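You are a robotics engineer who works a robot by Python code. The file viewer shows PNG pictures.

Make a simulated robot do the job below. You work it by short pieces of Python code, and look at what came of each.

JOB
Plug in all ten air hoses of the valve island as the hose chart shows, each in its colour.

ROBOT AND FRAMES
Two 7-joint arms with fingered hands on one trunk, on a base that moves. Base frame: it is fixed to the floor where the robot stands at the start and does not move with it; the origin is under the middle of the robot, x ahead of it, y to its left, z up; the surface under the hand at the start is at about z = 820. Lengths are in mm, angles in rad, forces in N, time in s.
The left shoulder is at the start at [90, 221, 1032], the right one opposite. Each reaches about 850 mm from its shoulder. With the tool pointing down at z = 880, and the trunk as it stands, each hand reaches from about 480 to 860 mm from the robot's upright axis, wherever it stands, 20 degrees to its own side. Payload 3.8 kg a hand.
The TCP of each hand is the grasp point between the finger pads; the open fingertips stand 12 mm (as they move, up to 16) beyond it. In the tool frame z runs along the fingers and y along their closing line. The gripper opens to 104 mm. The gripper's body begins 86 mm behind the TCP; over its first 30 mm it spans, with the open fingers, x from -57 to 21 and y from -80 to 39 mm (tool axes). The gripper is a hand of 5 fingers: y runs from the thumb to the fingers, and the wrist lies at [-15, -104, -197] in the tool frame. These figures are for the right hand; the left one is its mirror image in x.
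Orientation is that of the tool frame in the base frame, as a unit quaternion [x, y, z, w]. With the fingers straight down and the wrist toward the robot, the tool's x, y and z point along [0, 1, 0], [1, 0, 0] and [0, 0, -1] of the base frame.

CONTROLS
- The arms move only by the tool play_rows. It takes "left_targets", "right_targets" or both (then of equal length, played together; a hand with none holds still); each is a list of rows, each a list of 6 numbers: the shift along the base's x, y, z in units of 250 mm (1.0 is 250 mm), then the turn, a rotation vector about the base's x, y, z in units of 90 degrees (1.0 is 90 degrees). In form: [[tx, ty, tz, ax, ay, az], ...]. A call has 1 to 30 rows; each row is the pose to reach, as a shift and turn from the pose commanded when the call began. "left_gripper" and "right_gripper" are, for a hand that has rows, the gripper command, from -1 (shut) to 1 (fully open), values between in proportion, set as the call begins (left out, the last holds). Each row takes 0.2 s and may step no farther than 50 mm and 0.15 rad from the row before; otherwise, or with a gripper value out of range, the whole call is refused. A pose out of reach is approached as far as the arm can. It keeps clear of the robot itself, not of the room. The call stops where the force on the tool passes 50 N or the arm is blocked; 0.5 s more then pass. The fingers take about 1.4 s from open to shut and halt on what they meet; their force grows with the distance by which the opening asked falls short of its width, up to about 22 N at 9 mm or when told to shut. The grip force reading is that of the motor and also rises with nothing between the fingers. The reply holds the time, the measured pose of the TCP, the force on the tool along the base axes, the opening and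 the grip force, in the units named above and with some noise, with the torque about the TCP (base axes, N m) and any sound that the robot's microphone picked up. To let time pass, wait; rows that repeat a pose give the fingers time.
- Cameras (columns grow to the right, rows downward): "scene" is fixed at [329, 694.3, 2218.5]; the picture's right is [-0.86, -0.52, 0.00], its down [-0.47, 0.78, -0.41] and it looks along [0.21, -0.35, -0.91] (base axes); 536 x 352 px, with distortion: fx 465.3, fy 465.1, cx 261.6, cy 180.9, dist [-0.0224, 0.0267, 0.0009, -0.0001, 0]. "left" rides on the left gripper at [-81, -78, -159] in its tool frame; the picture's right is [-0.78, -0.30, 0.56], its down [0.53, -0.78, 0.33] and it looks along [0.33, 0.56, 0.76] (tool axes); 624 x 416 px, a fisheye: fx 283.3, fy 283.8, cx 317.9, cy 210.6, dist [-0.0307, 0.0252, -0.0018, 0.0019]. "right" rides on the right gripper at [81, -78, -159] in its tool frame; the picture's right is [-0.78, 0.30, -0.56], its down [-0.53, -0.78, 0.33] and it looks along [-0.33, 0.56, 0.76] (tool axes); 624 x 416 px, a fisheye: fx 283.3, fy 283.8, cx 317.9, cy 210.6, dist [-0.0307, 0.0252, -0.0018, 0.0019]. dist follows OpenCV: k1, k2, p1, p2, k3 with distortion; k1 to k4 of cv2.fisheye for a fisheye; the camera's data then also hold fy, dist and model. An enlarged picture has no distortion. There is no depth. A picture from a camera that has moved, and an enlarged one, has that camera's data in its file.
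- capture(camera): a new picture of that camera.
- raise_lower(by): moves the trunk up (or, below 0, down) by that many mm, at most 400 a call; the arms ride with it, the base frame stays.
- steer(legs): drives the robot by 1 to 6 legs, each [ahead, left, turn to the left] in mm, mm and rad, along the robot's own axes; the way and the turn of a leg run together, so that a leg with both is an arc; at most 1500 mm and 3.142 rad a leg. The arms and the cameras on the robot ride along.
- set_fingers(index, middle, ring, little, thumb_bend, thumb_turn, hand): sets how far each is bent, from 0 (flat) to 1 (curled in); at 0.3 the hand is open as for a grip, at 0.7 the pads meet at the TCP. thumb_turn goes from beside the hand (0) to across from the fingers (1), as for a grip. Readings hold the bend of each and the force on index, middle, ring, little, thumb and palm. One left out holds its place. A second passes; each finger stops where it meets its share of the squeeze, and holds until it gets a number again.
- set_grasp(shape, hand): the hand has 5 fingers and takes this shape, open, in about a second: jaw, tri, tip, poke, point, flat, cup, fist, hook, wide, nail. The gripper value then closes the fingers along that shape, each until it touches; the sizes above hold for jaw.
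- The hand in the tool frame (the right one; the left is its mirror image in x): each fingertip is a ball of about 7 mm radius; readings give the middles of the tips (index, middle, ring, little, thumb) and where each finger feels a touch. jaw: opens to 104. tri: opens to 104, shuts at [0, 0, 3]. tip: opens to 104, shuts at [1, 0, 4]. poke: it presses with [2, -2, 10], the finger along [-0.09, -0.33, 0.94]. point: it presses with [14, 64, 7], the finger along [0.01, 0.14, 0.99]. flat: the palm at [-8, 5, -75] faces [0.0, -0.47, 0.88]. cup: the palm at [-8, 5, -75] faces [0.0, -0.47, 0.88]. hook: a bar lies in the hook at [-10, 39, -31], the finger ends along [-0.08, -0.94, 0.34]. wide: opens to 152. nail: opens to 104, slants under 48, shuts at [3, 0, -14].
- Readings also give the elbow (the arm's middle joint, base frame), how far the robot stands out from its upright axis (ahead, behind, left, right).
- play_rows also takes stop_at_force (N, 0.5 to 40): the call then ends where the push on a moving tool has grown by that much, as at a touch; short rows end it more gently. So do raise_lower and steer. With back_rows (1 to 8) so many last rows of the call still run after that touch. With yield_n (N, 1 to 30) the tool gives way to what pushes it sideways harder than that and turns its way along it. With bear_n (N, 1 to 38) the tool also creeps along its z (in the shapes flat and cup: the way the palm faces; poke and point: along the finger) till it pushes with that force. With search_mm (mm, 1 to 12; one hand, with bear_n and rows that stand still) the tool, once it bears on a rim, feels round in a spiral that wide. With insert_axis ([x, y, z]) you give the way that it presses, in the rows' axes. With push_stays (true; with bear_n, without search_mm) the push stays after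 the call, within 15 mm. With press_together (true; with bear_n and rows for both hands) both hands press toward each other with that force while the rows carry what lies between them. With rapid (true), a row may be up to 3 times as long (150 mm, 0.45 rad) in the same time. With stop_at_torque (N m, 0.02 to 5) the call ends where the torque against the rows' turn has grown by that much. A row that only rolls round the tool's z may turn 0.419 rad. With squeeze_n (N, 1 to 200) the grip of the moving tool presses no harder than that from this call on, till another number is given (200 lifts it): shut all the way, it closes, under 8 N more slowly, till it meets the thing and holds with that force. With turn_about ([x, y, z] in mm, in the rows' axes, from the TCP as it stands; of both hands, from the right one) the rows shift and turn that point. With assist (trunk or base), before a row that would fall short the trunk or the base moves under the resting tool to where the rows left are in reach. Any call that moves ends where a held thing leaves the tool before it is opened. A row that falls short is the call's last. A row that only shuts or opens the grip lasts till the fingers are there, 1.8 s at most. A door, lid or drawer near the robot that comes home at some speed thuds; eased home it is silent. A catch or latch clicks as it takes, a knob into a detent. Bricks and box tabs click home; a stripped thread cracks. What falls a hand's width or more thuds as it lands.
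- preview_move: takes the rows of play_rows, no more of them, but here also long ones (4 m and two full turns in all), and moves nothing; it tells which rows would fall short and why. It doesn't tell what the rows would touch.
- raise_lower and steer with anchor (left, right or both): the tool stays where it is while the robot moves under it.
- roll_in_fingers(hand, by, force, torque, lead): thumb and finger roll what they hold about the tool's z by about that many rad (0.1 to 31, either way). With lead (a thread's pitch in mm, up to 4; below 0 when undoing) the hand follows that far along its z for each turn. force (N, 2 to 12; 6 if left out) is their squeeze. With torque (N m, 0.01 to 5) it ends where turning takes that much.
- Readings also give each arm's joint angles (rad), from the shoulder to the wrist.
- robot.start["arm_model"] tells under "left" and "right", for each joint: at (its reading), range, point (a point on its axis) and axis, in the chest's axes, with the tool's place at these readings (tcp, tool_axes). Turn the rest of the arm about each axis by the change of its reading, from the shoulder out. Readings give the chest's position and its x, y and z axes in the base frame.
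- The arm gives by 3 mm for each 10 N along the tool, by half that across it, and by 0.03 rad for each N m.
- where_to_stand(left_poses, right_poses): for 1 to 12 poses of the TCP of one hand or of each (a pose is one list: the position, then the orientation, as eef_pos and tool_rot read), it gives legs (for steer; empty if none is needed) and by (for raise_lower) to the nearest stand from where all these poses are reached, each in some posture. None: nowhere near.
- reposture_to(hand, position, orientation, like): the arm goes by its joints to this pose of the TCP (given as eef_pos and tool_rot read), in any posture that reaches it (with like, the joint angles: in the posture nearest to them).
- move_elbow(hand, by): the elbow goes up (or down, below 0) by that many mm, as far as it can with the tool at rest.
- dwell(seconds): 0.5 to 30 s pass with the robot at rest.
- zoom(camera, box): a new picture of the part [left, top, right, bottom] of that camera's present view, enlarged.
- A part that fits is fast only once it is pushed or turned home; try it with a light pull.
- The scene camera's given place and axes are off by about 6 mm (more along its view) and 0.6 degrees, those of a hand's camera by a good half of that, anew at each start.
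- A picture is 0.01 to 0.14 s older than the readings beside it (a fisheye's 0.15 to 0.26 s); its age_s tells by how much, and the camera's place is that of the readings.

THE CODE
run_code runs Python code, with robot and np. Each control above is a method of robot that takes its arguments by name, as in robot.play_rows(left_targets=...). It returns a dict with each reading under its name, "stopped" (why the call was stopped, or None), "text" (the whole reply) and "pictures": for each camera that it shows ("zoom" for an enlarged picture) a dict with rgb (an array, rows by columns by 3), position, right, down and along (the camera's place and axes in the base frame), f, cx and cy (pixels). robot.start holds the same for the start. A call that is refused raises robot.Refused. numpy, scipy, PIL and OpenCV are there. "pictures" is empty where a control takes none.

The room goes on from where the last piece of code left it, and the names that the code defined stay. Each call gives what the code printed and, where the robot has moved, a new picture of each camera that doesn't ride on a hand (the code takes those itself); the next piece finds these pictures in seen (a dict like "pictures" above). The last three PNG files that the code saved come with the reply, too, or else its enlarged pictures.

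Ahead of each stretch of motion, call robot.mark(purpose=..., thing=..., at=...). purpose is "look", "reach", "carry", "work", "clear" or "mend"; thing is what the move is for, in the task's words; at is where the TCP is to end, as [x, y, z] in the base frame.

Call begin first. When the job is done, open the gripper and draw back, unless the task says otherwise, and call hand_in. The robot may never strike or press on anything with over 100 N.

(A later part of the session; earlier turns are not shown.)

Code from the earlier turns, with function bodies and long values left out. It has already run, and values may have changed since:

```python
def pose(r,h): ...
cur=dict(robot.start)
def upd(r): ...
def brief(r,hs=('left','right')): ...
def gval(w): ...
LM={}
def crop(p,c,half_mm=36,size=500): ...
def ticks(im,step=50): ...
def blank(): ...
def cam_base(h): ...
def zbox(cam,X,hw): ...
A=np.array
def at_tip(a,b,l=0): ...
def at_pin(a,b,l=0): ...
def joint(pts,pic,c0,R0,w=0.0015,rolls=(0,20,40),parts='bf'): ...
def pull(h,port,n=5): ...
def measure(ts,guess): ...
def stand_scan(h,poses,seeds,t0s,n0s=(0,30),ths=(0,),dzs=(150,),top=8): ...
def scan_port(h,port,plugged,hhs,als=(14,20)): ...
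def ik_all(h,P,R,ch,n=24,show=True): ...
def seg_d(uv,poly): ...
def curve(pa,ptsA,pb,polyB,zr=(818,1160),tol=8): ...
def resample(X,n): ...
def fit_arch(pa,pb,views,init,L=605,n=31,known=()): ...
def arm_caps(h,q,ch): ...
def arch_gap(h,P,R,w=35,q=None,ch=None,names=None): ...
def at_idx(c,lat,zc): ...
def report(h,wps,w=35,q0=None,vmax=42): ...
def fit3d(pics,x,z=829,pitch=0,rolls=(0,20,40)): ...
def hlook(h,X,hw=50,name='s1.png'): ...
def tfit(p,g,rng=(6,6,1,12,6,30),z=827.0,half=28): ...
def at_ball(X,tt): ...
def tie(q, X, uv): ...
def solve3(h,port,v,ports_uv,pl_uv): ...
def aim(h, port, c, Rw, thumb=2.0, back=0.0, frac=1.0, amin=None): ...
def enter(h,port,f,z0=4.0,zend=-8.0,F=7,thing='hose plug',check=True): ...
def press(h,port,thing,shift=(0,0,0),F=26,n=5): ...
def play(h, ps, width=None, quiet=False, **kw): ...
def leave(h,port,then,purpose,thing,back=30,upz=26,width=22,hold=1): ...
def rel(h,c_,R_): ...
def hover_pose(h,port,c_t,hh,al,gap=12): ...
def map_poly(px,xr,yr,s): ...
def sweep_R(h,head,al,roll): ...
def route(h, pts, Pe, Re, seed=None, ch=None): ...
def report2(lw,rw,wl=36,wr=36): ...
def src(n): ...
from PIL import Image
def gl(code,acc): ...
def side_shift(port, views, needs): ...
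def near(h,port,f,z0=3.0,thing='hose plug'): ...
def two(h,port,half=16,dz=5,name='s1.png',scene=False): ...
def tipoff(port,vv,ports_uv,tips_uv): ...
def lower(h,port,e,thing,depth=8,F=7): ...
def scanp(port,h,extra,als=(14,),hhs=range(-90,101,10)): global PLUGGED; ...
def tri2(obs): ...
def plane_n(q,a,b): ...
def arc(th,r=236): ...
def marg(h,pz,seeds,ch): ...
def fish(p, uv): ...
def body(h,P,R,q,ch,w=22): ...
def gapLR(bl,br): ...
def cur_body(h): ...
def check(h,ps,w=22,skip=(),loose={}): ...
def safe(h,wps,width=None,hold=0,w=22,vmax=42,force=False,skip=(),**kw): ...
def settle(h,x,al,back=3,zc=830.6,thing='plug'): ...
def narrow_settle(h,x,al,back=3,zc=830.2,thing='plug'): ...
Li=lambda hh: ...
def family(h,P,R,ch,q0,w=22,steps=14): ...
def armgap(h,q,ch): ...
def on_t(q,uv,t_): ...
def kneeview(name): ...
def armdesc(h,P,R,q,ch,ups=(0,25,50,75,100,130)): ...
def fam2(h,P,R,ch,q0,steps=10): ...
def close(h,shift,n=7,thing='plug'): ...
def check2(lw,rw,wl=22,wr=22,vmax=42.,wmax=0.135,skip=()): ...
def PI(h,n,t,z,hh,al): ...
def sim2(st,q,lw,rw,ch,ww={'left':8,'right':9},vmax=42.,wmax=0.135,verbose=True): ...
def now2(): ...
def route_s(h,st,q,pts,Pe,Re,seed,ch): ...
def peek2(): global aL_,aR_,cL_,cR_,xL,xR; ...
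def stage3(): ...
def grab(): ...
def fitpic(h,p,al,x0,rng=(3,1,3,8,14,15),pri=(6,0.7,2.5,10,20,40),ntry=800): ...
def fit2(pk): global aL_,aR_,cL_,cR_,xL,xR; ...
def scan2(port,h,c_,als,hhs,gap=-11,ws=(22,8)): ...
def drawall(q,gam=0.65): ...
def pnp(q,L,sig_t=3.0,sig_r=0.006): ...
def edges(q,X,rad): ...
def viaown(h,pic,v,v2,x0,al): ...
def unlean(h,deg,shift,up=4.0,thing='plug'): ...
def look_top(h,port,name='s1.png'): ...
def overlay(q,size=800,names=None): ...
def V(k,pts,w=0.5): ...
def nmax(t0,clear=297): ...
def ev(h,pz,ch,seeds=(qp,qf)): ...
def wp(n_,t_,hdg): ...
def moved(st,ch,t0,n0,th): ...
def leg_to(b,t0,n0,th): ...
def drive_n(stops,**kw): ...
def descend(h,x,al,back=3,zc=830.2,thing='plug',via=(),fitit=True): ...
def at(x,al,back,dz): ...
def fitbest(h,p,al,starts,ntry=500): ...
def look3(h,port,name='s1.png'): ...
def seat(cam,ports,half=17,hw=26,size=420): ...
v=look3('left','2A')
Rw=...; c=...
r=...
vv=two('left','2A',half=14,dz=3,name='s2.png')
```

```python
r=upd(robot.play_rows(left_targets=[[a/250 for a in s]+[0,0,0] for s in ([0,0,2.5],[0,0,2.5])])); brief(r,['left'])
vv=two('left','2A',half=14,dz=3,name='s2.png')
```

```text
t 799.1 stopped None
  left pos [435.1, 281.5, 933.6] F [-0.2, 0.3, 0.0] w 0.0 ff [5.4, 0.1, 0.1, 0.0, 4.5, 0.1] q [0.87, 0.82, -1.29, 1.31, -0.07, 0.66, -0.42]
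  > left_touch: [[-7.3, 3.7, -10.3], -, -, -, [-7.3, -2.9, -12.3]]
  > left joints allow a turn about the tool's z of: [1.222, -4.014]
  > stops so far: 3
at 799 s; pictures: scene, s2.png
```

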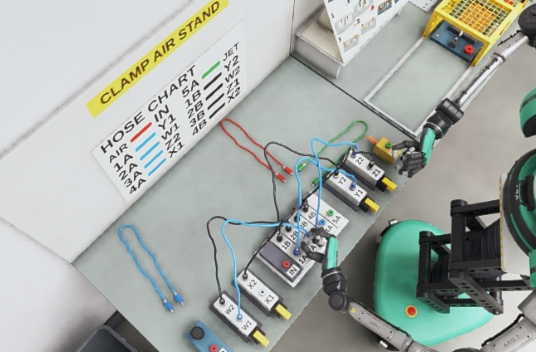

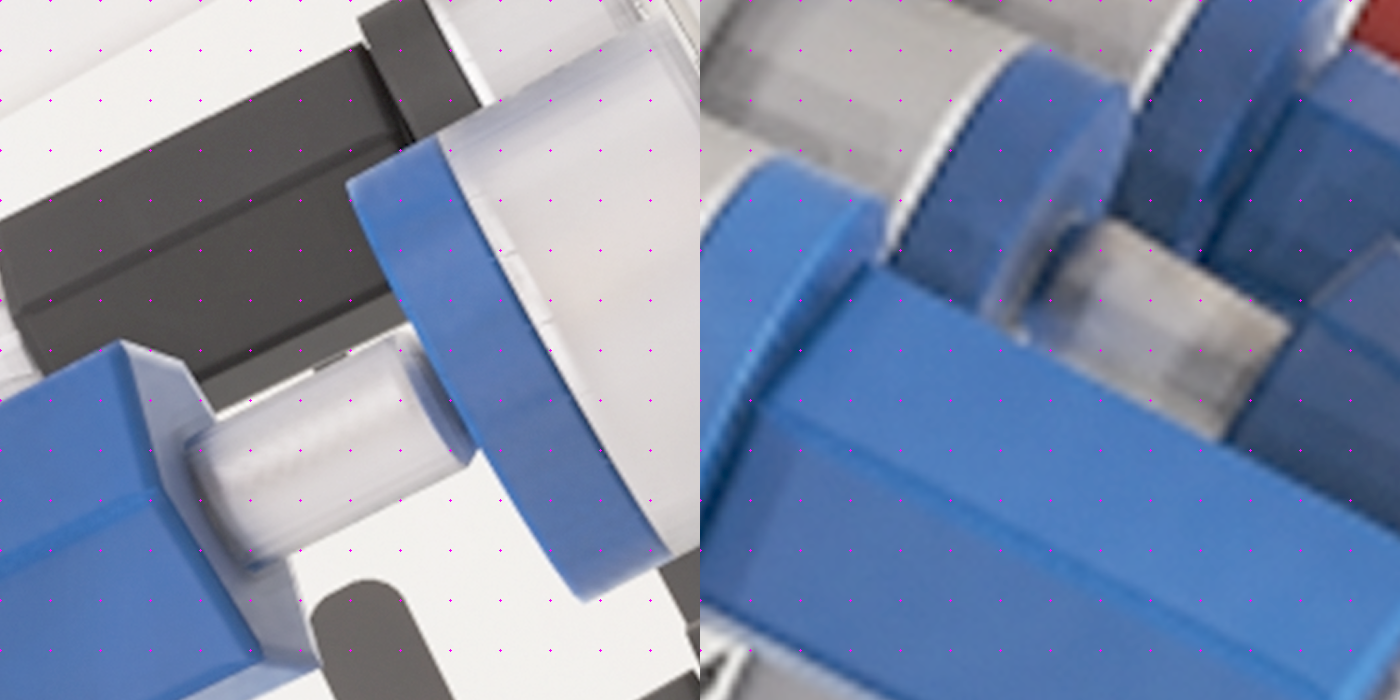

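```python
e=tipoff('2A',vv,[(465,393),(340,278)],[(447,395),(356,270)])
s_=A([-e[0],-e[1],0])*0.7
r=upd(robot.play_rows(left_targets=[list((s_+[0,0,-z])/250)+[0,0,0] for z in (0.5,3,6,9)],stop_at_force=6)); brief(r,['left'])
a=seat('left',['2A'],half=30,hw=45,size=600); b=seat('right',['2A'],half=30,hw=45,size=600)
Image.fromarray(np.hstack([a,b])).save('s1.png')
```

```text
tip - mouth [-0.58  0.05  0.53]
t 800.7 stopped stopped in row 4 (left hand): the force on the tool changed by as much as was asked; the commanded pose now lies on the row's line, as far along as the tool got
  left pos [436.0, 281.2, 928.7] F [0.1, -0.3, 1.0] w 0.0 ff [7.4, 0.1, 0.0, 0.0, 6.4, 0.1] q [0.86, 0.8, -1.29, 1.29, -0.07, 0.66, -0.44]
  > left_touch: [[-5.6, 3.1, -10.2], -, -, -, [-7.1, -3.4, -10.3]]
  > left joints allow a turn about the tool's z of: [1.222, -4.014]
  > stops so far: 3
  > stopped in row 4 (left hand): the force on the tool changed by as much as was asked; the commanded pose now lies on the row's line, as far along as the tool got
at 801 s; pictures: scene, s1.png
```

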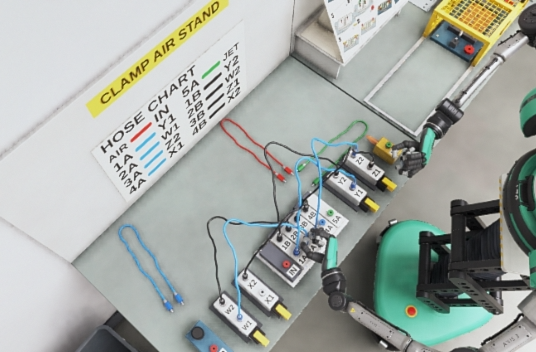

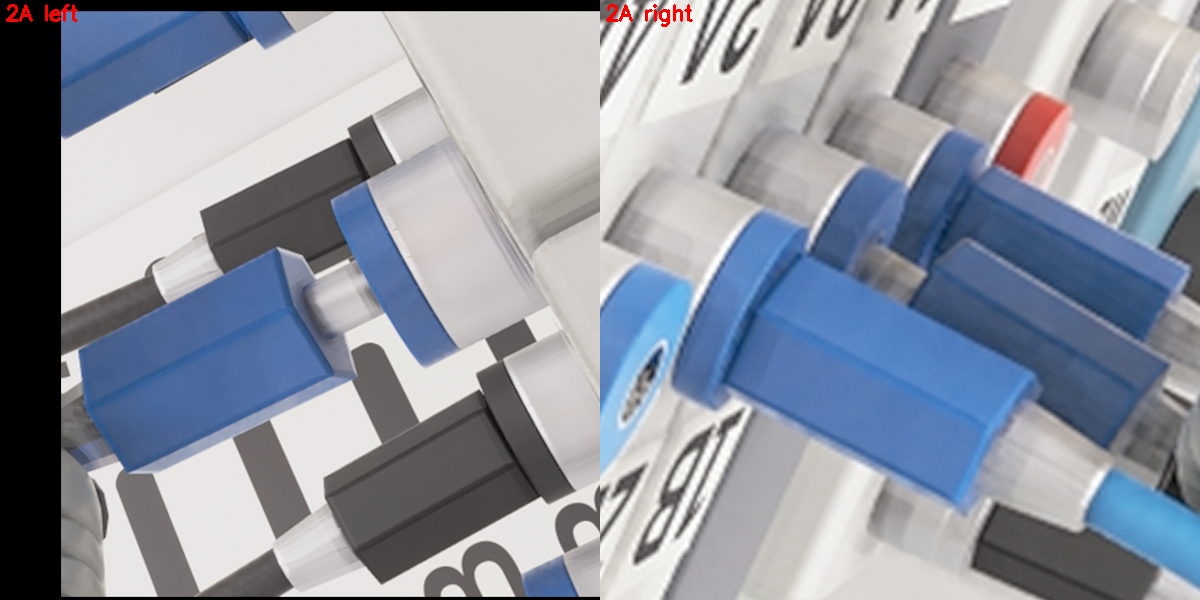

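```python
robot.mark(purpose='mend',thing='press the blue plug home in 2A',at=[436,282,918])
r=upd(robot.play_rows(left_targets=[[0.3/250,0.8/250,0,0,0,0]]*5,bear_n=24,insert_axis=[0,0,-1])); brief(r,['left'])
a=seat('left',['2A'],half=30,hw=45,size=600); b=seat('right',['2A'],half=30,hw=45,size=600)
Image.fromarray(np.hstack([a,b])).save('s1.png')
```

```text
t 802.1 stopped None
  left pos [436.6, 280.5, 920.6] F [-0.1, -1.5, 17.8] w 0.0 ff [22.2, 0.0, 0.0, 0.0, 16.4, 0.1] q [0.85, 0.77, -1.28, 1.24, -0.07, 0.7, -0.46]
  > left_mean force: [0.4, -0.52, 14.39]
  > left_touch: [[-1.4, 3.1, -9.7], -, -, -, [0.9, -1.8, -10.7]]
  > right_mean force: [-0.05, 0.2, 0.17]
  > left joints allow a turn about the tool's z of: [1.222, -4.014]
  > stops so far: 3
at 802 s; pictures: scene, s1.png
```

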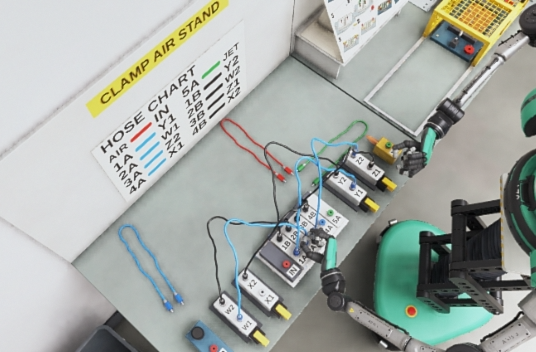

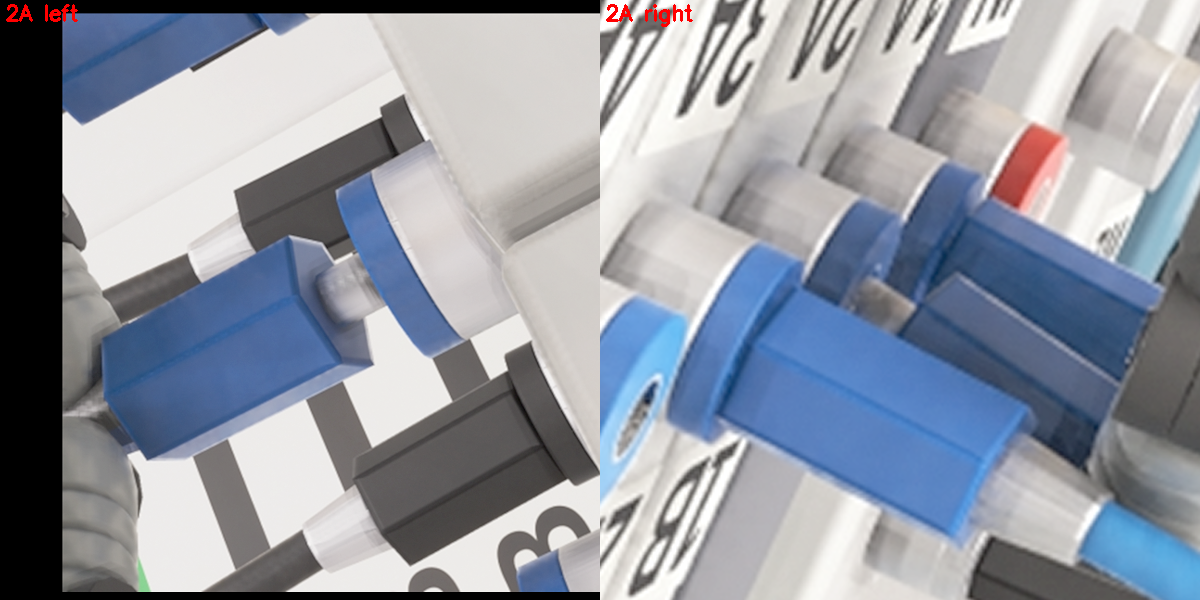

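```python
X=LM['2A']+[0,0,32]
ims=[]
for cam,hw in (('left',50),('right',50),('scene',30)):
    q=crop(zbox(cam,X,hw),X,30,610); ims.append(ticks((255*(q['rgb']/255.)**0.65).astype(np.uint8)))
Image.fromarray(np.hstack(ims)).save('s1.png')
print(cur['left_fingertips'],cur['left_touch'],LM['2A'])
P,R=pose(cur,'left'); print([ (P+R@A(f)).round(1) for f in (cur['left_fingertips'][0],cur['left_fingertips'][4])])
```

```text
[[-3.8, 7.0, -13.0], [8.0, -2.5, -58.9], [24.3, -4.0, -65.6], [36.9, -5.0, -71.3], [2.7, -8.2, -15.9]] [[-1.4, 3.1, -9.7], None, None, None, [0.9, -1.8, -10.7]] [421.72657702 283.74138135 883.64094042]
[array([422.5, 275.2, 918.6]), array([422.3, 290.6, 925.3])]
at 802 s; pictures: s1.png
```

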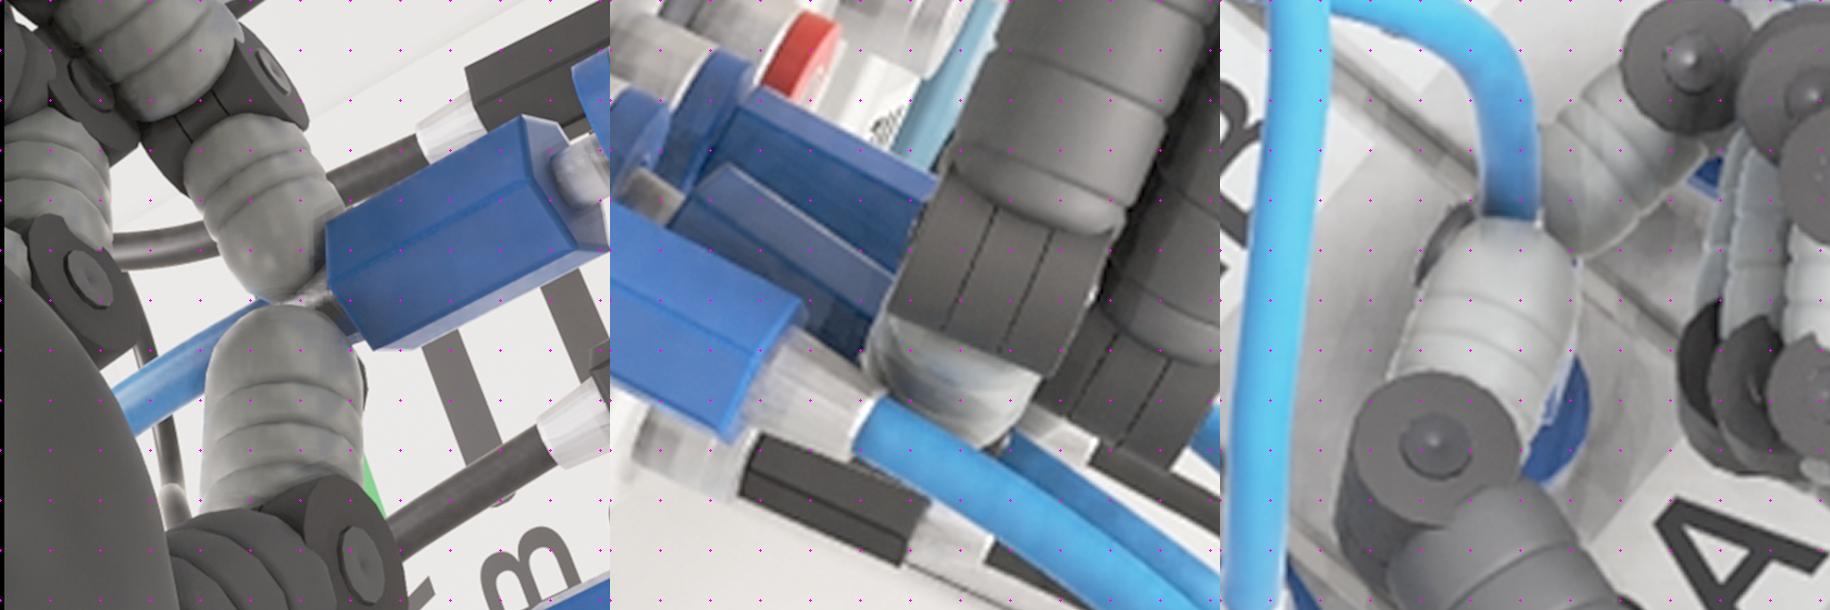

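```python
robot.mark(purpose='mend',thing='regrip the blue plug in 2A',at=[436,283,923])
r=upd(robot.play_rows(left_targets=[[a/250 for a in s]+[0,0,0] for s in ([0,0.5,6],[0,1,12],[0,1.5,13],[0,1.5,13])],left_gripper=gval(10))); brief(r,['left'])
X=LM['2A']+[0,0,25]
ims=[]
for cam,hw in (('left',55),('right',55),('scene',30)):
    q=crop(zbox(cam,X,hw),X,32,610); ims.append(ticks((255*(q['rgb']/255.)**0.65).astype(np.uint8)))
Image.fromarray(np.hstack(ims)).save('s1.png')
P,R=pose(cur,'left'); print([ (P+R@A(f)).round(1) for f in (cur['left_fingertips'][0],cur['left_fingertips'][4])])
```

```text
t 803.4 stopped None
  left pos [435.7, 284.4, 922.1] F [0.3, -0.8, -0.7] w 11.7 ff [0.1, 0.0, 0.0, 0.1, 0.0, 0.0] q [0.85, 0.79, -1.28, 1.26, -0.07, 0.69, -0.44]
  > left joints allow a turn about the tool's z of: [1.222, -4.014]
  > stops so far: 3
[array([420. , 273.6, 921. ]), array([421.9, 298.9, 921.2])]
at 804 s; pictures: scene, s1.png
```

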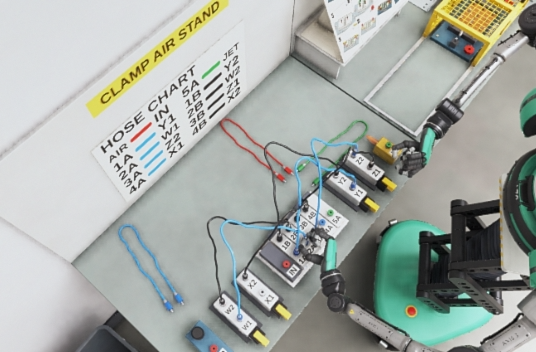

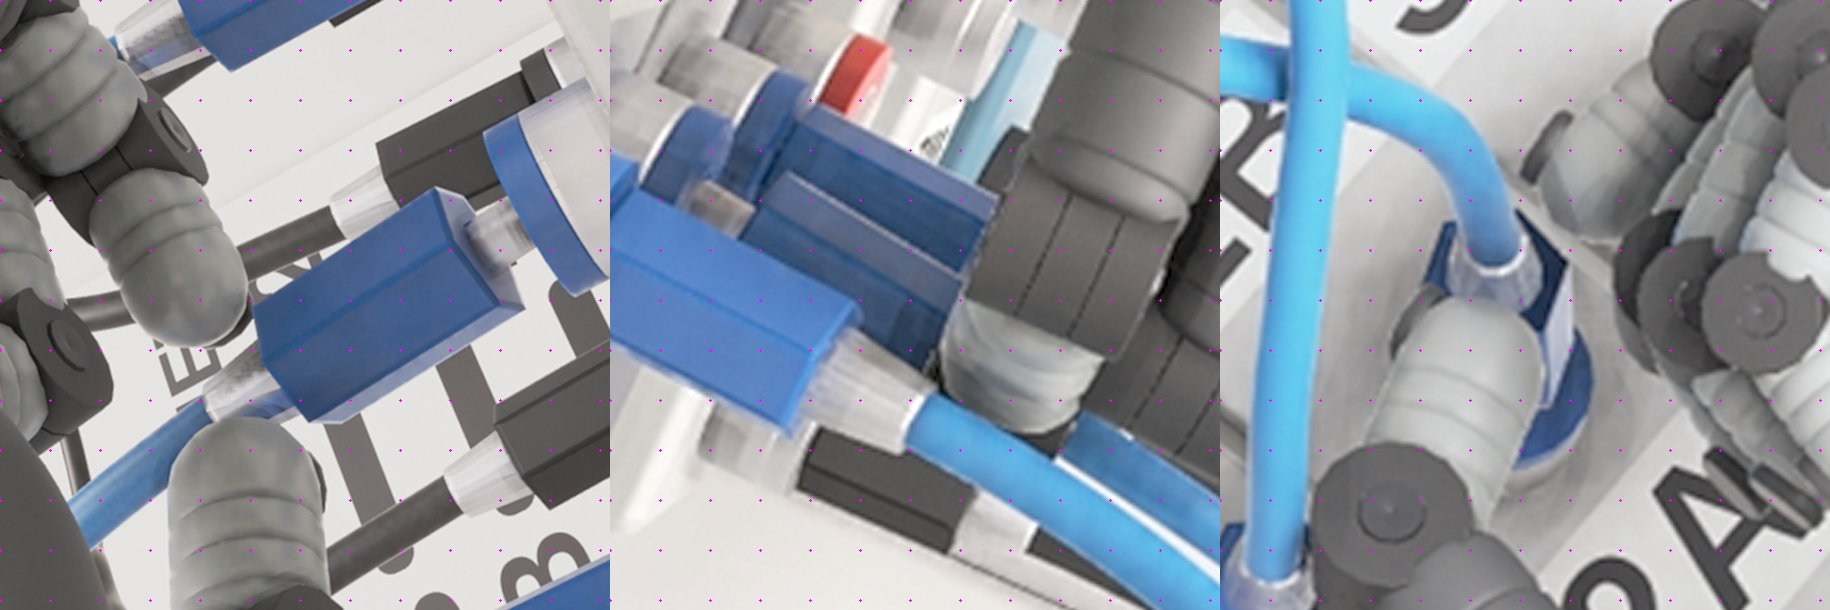

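```python
robot.mark(purpose='mend',thing='regrip the blue plug in 2A',at=[439.5,284,922])
r=upd(robot.play_rows(left_targets=[[a/250 for a in s]+[0,0,0] for s in ([3.8,0,0.3],[3.8,0,0.3])]))
r=upd(robot.play_rows(left_targets=[[0,0,0,0,0,0]]*6,left_gripper=-1)); brief(r,['left'])
def tri3(X,half=32):
    ims=[]
    for cam,hw in (('left',55),('right',55),('scene',30)):
        q=crop(zbox(cam,X,hw),X,half,610); ims.append(ticks((255*(q['rgb']/255.)**0.65).astype(np.uint8)))
    Image.fromarray(np.hstack(ims)).save('s1.png')
tri3(LM['2A']+[0,0,25])
P,R=pose(cur,'left'); print([ (P+R@A(f)).round(1) for f in (cur['left_fingertips'][0],cur['left_fingertips'][4])],cur['left_fingertips'])
```

```text
t 807.1 stopped None
  left pos [437.8, 283.9, 924.9] F [-0.7, -0.6, 1.6] w 1.0 ff [12.5, 0.0, 0.0, 0.0, 10.4, 0.0] q [0.86, 0.78, -1.28, 1.25, -0.08, 0.69, -0.43]
  > left_mean force: [-1.03, 0.03, 1.68]
  > left_touch: [[-4.1, 3.8, -12.3], -, -, -, [-2.7, -3.9, -13.7]]
  > right_mean force: [0.06, 0.05, 0.05]
  > left joints allow a turn about the tool's z of: [1.222, -4.014]
  > stops so far: 3
[array([422.7, 278.1, 923.4]), array([423.9, 295.2, 924.8])] [[-3.5, 7.5, -14.0], [7.8, -3.3, -56.1], [25.2, -5.3, -64.9], [36.4, -6.3, -69.4], [-2.1, -9.6, -15.0]]
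at 807 s; pictures: scene, s1.png
```

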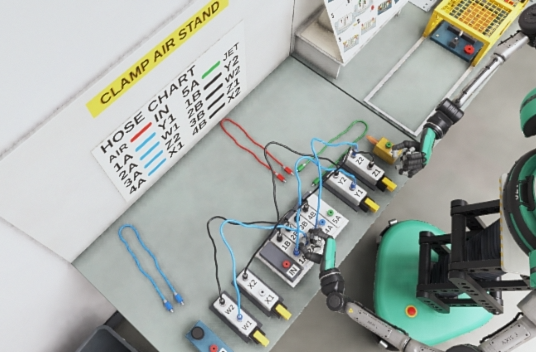

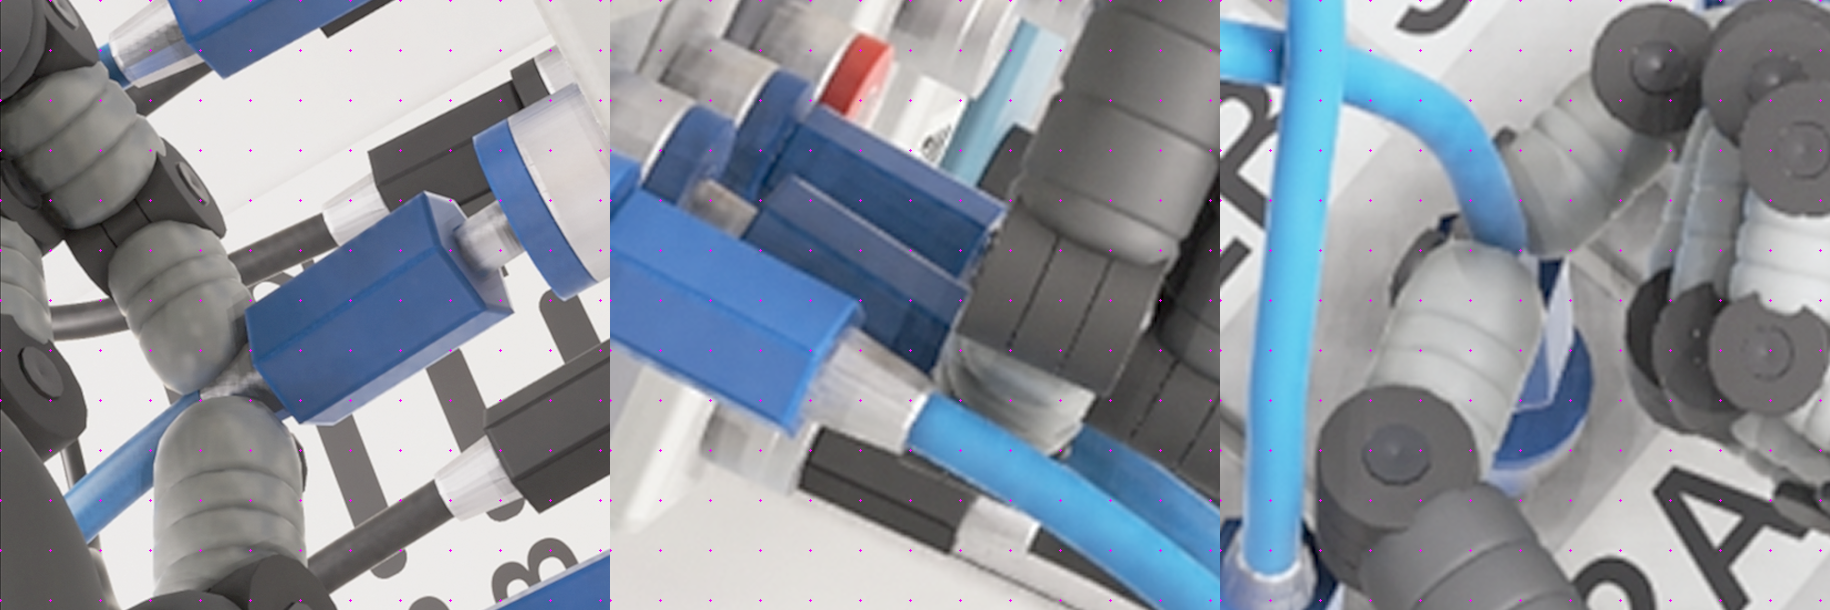

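```python
r=upd(robot.play_rows(left_targets=[[a/250 for a in s]+[0,0,0] for s in ([-3,-1.3,-1.5],[-3,-1.3,-1.5])])); brief(r,['left'])
tri3(LM['2A']+[0,0,25])
P,R=pose(cur,'left'); print([ (P+R@A(f)).round(1) for f in (cur['left_fingertips'][0],cur['left_fingertips'][4])],cur['left_fingertips'])
```

```text
t 807.8 stopped None
  left pos [436.1, 281.9, 924.3] F [-0.1, -0.7, 2.0] w 0.9 ff [13.3, 0.1, 0.1, 0.0, 11.5, 0.0] q [0.85, 0.79, -1.28, 1.26, -0.08, 0.68, -0.44]
  > left_touch: [[-3.4, 3.5, -11.9], -, -, -, [-3.1, -4.1, -12.9]]
  > left joints allow a turn about the tool's z of: [1.222, -4.014]
  > stops so far: 3
[array([422.2, 276.1, 921.9]), array([422.2, 293.2, 924.2])] [[-4.2, 7.4, -12.7], [8.4, -2.2, -58.1], [25.4, -5.0, -65.3], [37.2, -4.7, -69.5], [-2.1, -9.6, -15.0]]
at 808 s; pictures: scene, s1.png
```

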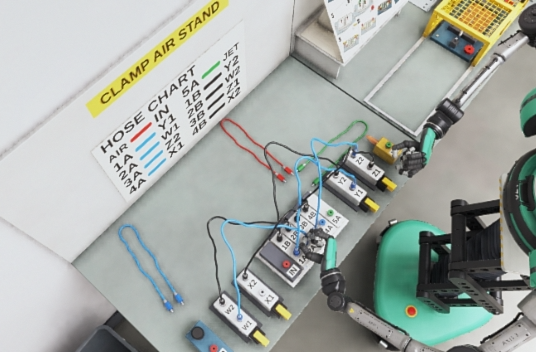

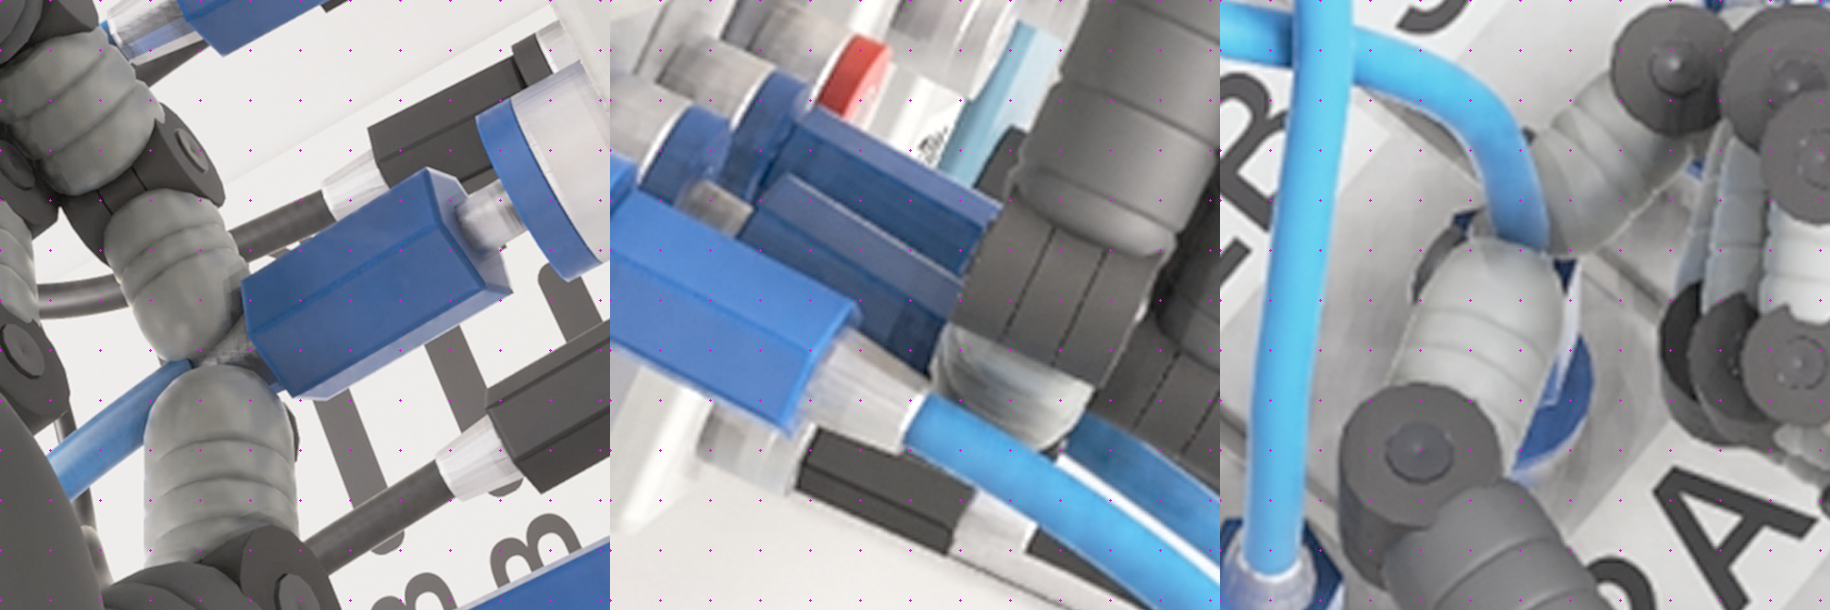

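```python
robot.mark(purpose='mend',thing='press the blue plug home in 2A',at=[434,282,916])
r=upd(robot.play_rows(left_targets=[[-2.5/250,0.3/250,0,0,0,0]]*7,bear_n=26,insert_axis=[0,0,-1])); brief(r,['left'])
tri3(LM['2A']+[0,0,20])
P,R=pose(cur,'left'); print([ (P+R@A(f)).round(1) for f in (cur['left_fingertips'][0],cur['left_fingertips'][4])],cur['left_fingertips'])
```

```text
t 809.4 stopped None
  left pos [436.5, 280.8, 918.6] F [-0.6, -1.8, 25.2] w 0.1 ff [29.9, 0.1, 0.1, 0.0, 14.5, 0.0] q [0.84, 0.76, -1.27, 1.22, -0.07, 0.71, -0.46]
  > left_mean force: [-0.49, -0.85, 19.06]
  > left_touch: [[-4.7, 3.2, -10.9], -, -, -, [-0.6, -3.5, -12.5]]
  > right_mean force: [0.03, -0.03, 0.09]
  > left joints allow a turn about the tool's z of: [1.222, -4.014]
  > stops so far: 3
[array([422.6, 275.1, 916.1]), array([423.9, 291.6, 921.5])] [[-4.2, 7.4, -12.7], [8.4, -2.2, -58.1], [24.9, -3.9, -65.3], [36.9, -4.7, -71.4], [1.2, -9.1, -14.1]]
at 809 s; pictures: scene, s1.png
```

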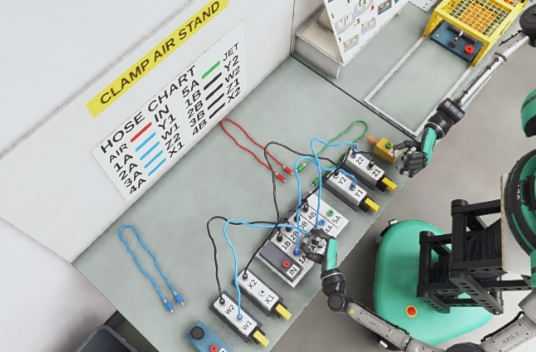

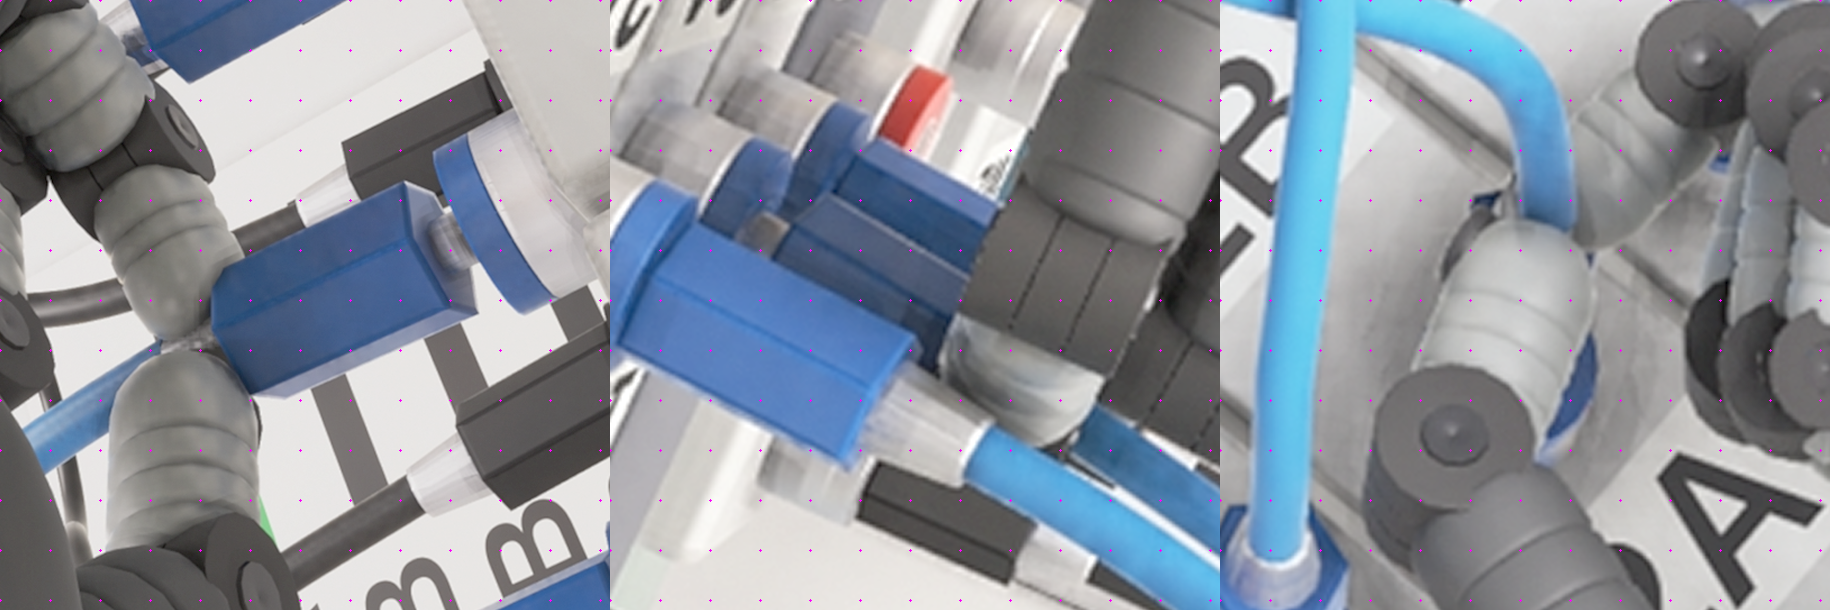

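```python
r=upd(robot.play_rows(left_targets=[[-0.8/250,1.5/250,0,0,0,0]]+[[-1.5/250,3/250,0,0,0,0]]*4,bear_n=28,insert_axis=[0,0,-1])); brief(r,['left'])
tri3(LM['2A']+[0,0,20])
P,R=pose(cur,'left'); print([ (P+R@A(f)).round(1) for f in (cur['left_fingertips'][0],cur['left_fingertips'][4])],cur['left_fingertips'])
```

```text
t 810.9 stopped None
  left pos [432.5, 283.4, 914.3] F [-0.8, -2.2, 24.7] w 0.1 ff [29.5, 0.1, 0.0, 0.0, 9.6, 0.1] q [0.83, 0.76, -1.26, 1.21, -0.07, 0.72, -0.47]
  > left_mean force: [-1.49, -2.14, 23.58]
  > left_touch: [[-4.5, 3.1, -10.2], -, -, -, [-0.2, -3.2, -12.9]]
  > right_mean force: [0.05, -0.05, 0.15]
  > left joints allow a turn about the tool's z of: [1.222, -4.014]
  > heard: snap
  > stops so far: 3
[array([418.6, 277.7, 911.8]), array([419.9, 294.2, 917.2])] [[-4.2, 7.4, -12.7], [8.4, -3.1, -56.5], [25.0, -4.7, -64.4], [36.0, -6.0, -69.1], [1.2, -9.1, -14.1]]
at 811 s; pictures: scene, s1.png
```

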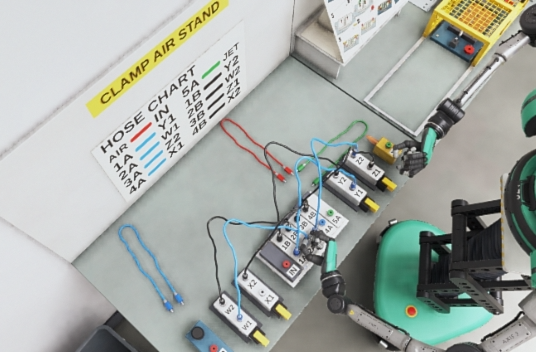

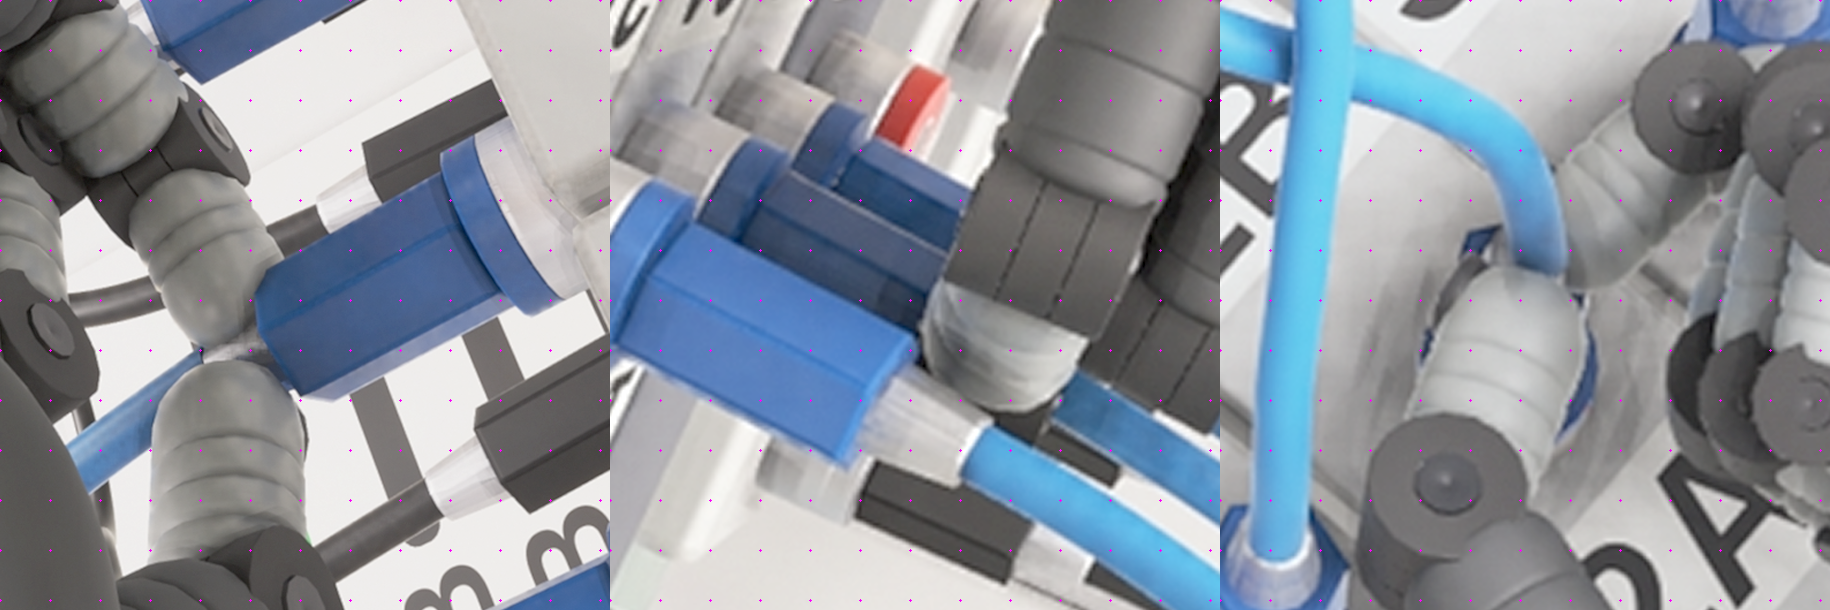

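```python
pull('left','2A',n=5)
tri3(LM['2A']+[0,0,20])
```

```text
t 812.5 stopped None
  left pos [433.5, 283.9, 923.9] F [1.1, -1.0, -1.2] w 0.1 ff [19.1, 0.0, 0.0, 0.0, 14.0, 0.0] q [0.84, 0.8, -1.26, 1.27, -0.08, 0.69, -0.44]
  > left_mean force: [0.15, -1.99, 4.61]
  > left_touch: [[-5.2, 3.0, -10.2], -, -, -, [-4.1, -4.5, -12.2]]
  > right_mean force: [-0.05, -0.18, -0.19]
  > left joints allow a turn about the tool's z of: [1.222, -4.014]
  > stops so far: 3
at 814 s; pictures: scene, s1.png
```

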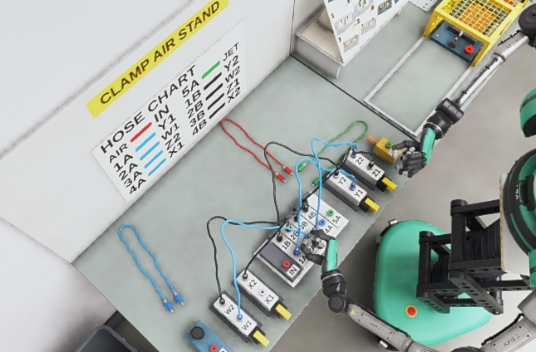

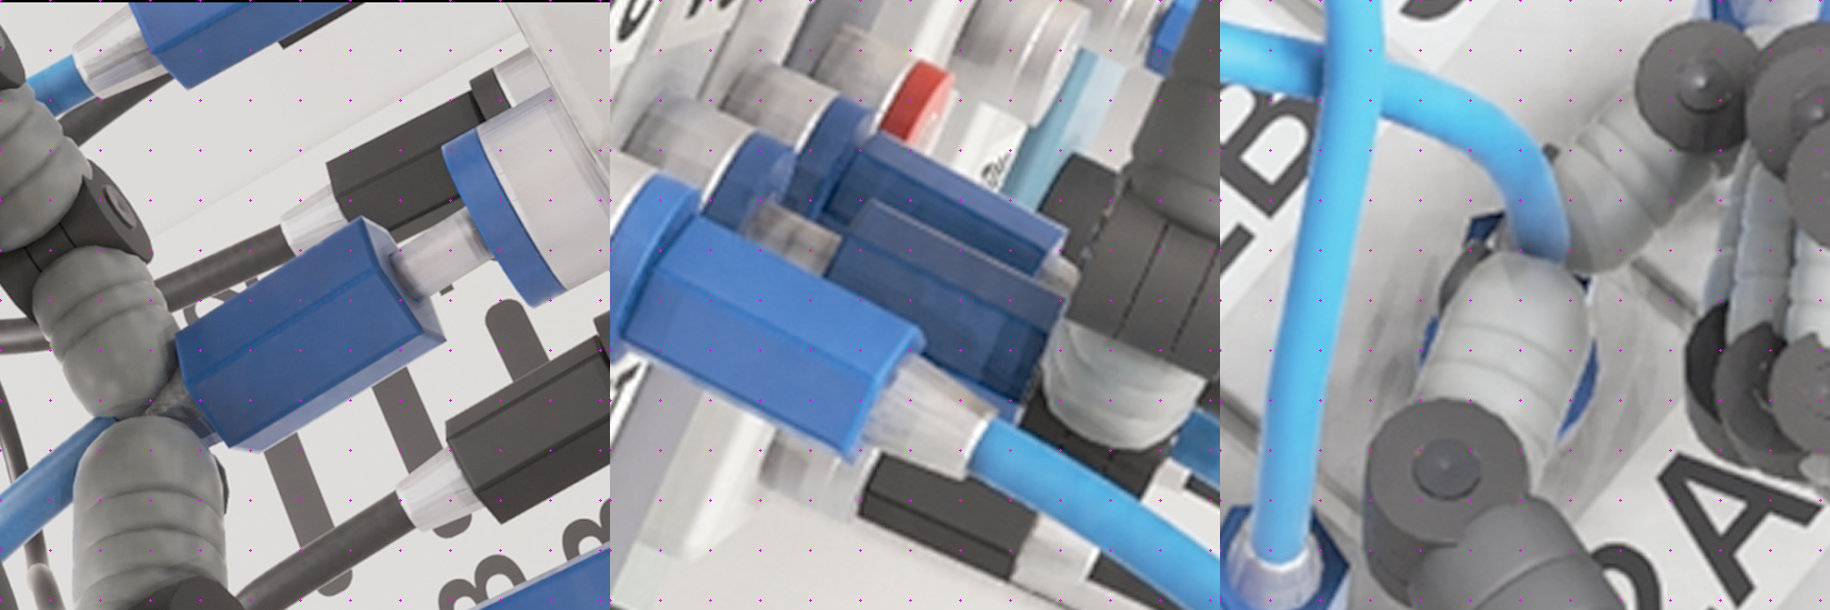

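```python
print(cur['text'][:1500]); print([k for k in cur.keys()]); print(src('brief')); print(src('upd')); blank()
```

```text
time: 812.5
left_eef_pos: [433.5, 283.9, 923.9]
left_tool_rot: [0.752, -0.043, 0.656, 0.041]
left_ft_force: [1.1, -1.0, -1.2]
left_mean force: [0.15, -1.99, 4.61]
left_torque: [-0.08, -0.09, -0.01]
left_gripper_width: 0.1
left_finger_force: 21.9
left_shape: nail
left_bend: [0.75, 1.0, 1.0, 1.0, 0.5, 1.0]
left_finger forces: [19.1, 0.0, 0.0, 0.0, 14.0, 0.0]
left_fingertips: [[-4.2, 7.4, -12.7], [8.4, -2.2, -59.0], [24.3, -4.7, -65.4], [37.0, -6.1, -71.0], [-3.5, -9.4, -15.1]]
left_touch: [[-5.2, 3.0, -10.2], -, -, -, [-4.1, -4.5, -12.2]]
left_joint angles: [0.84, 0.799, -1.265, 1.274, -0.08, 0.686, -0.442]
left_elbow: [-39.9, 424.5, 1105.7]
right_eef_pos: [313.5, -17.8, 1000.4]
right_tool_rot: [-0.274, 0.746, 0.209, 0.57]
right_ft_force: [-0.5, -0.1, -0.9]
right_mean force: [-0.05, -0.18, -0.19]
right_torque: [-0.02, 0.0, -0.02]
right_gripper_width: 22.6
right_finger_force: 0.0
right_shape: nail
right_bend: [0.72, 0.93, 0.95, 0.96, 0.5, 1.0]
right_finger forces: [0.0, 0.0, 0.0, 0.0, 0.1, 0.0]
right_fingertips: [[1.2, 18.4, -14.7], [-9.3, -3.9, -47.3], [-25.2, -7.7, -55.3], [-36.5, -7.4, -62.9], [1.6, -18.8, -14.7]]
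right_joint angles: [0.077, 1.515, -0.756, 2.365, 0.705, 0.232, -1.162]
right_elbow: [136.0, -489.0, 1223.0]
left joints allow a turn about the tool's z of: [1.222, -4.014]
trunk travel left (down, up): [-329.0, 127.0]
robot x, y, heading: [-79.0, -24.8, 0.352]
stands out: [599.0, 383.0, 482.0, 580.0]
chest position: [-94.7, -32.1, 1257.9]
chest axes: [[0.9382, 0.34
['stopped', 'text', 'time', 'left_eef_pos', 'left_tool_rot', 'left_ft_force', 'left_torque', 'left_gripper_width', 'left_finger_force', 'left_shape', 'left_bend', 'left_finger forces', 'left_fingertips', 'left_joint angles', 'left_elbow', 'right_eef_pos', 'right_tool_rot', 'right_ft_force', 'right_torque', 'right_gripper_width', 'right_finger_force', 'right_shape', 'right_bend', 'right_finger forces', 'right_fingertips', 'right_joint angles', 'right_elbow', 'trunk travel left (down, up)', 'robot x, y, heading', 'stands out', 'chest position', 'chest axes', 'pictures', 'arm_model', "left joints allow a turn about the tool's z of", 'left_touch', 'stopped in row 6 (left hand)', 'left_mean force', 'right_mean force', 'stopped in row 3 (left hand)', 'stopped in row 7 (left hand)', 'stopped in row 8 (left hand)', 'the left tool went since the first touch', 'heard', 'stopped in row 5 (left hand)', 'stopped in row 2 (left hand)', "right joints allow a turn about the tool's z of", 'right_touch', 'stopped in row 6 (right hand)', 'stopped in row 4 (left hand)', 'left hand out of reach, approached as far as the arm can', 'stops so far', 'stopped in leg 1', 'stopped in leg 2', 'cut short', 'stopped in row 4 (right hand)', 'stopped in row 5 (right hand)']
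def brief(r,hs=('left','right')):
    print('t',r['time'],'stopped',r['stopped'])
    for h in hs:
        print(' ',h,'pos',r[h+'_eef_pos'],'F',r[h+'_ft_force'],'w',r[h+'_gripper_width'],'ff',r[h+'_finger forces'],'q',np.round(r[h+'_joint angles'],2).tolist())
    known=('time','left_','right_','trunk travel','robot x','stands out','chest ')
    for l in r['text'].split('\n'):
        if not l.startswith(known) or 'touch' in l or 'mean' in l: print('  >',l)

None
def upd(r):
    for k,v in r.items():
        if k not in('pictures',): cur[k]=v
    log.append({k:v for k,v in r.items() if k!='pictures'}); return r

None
at 814 s; pictures: b.png
```

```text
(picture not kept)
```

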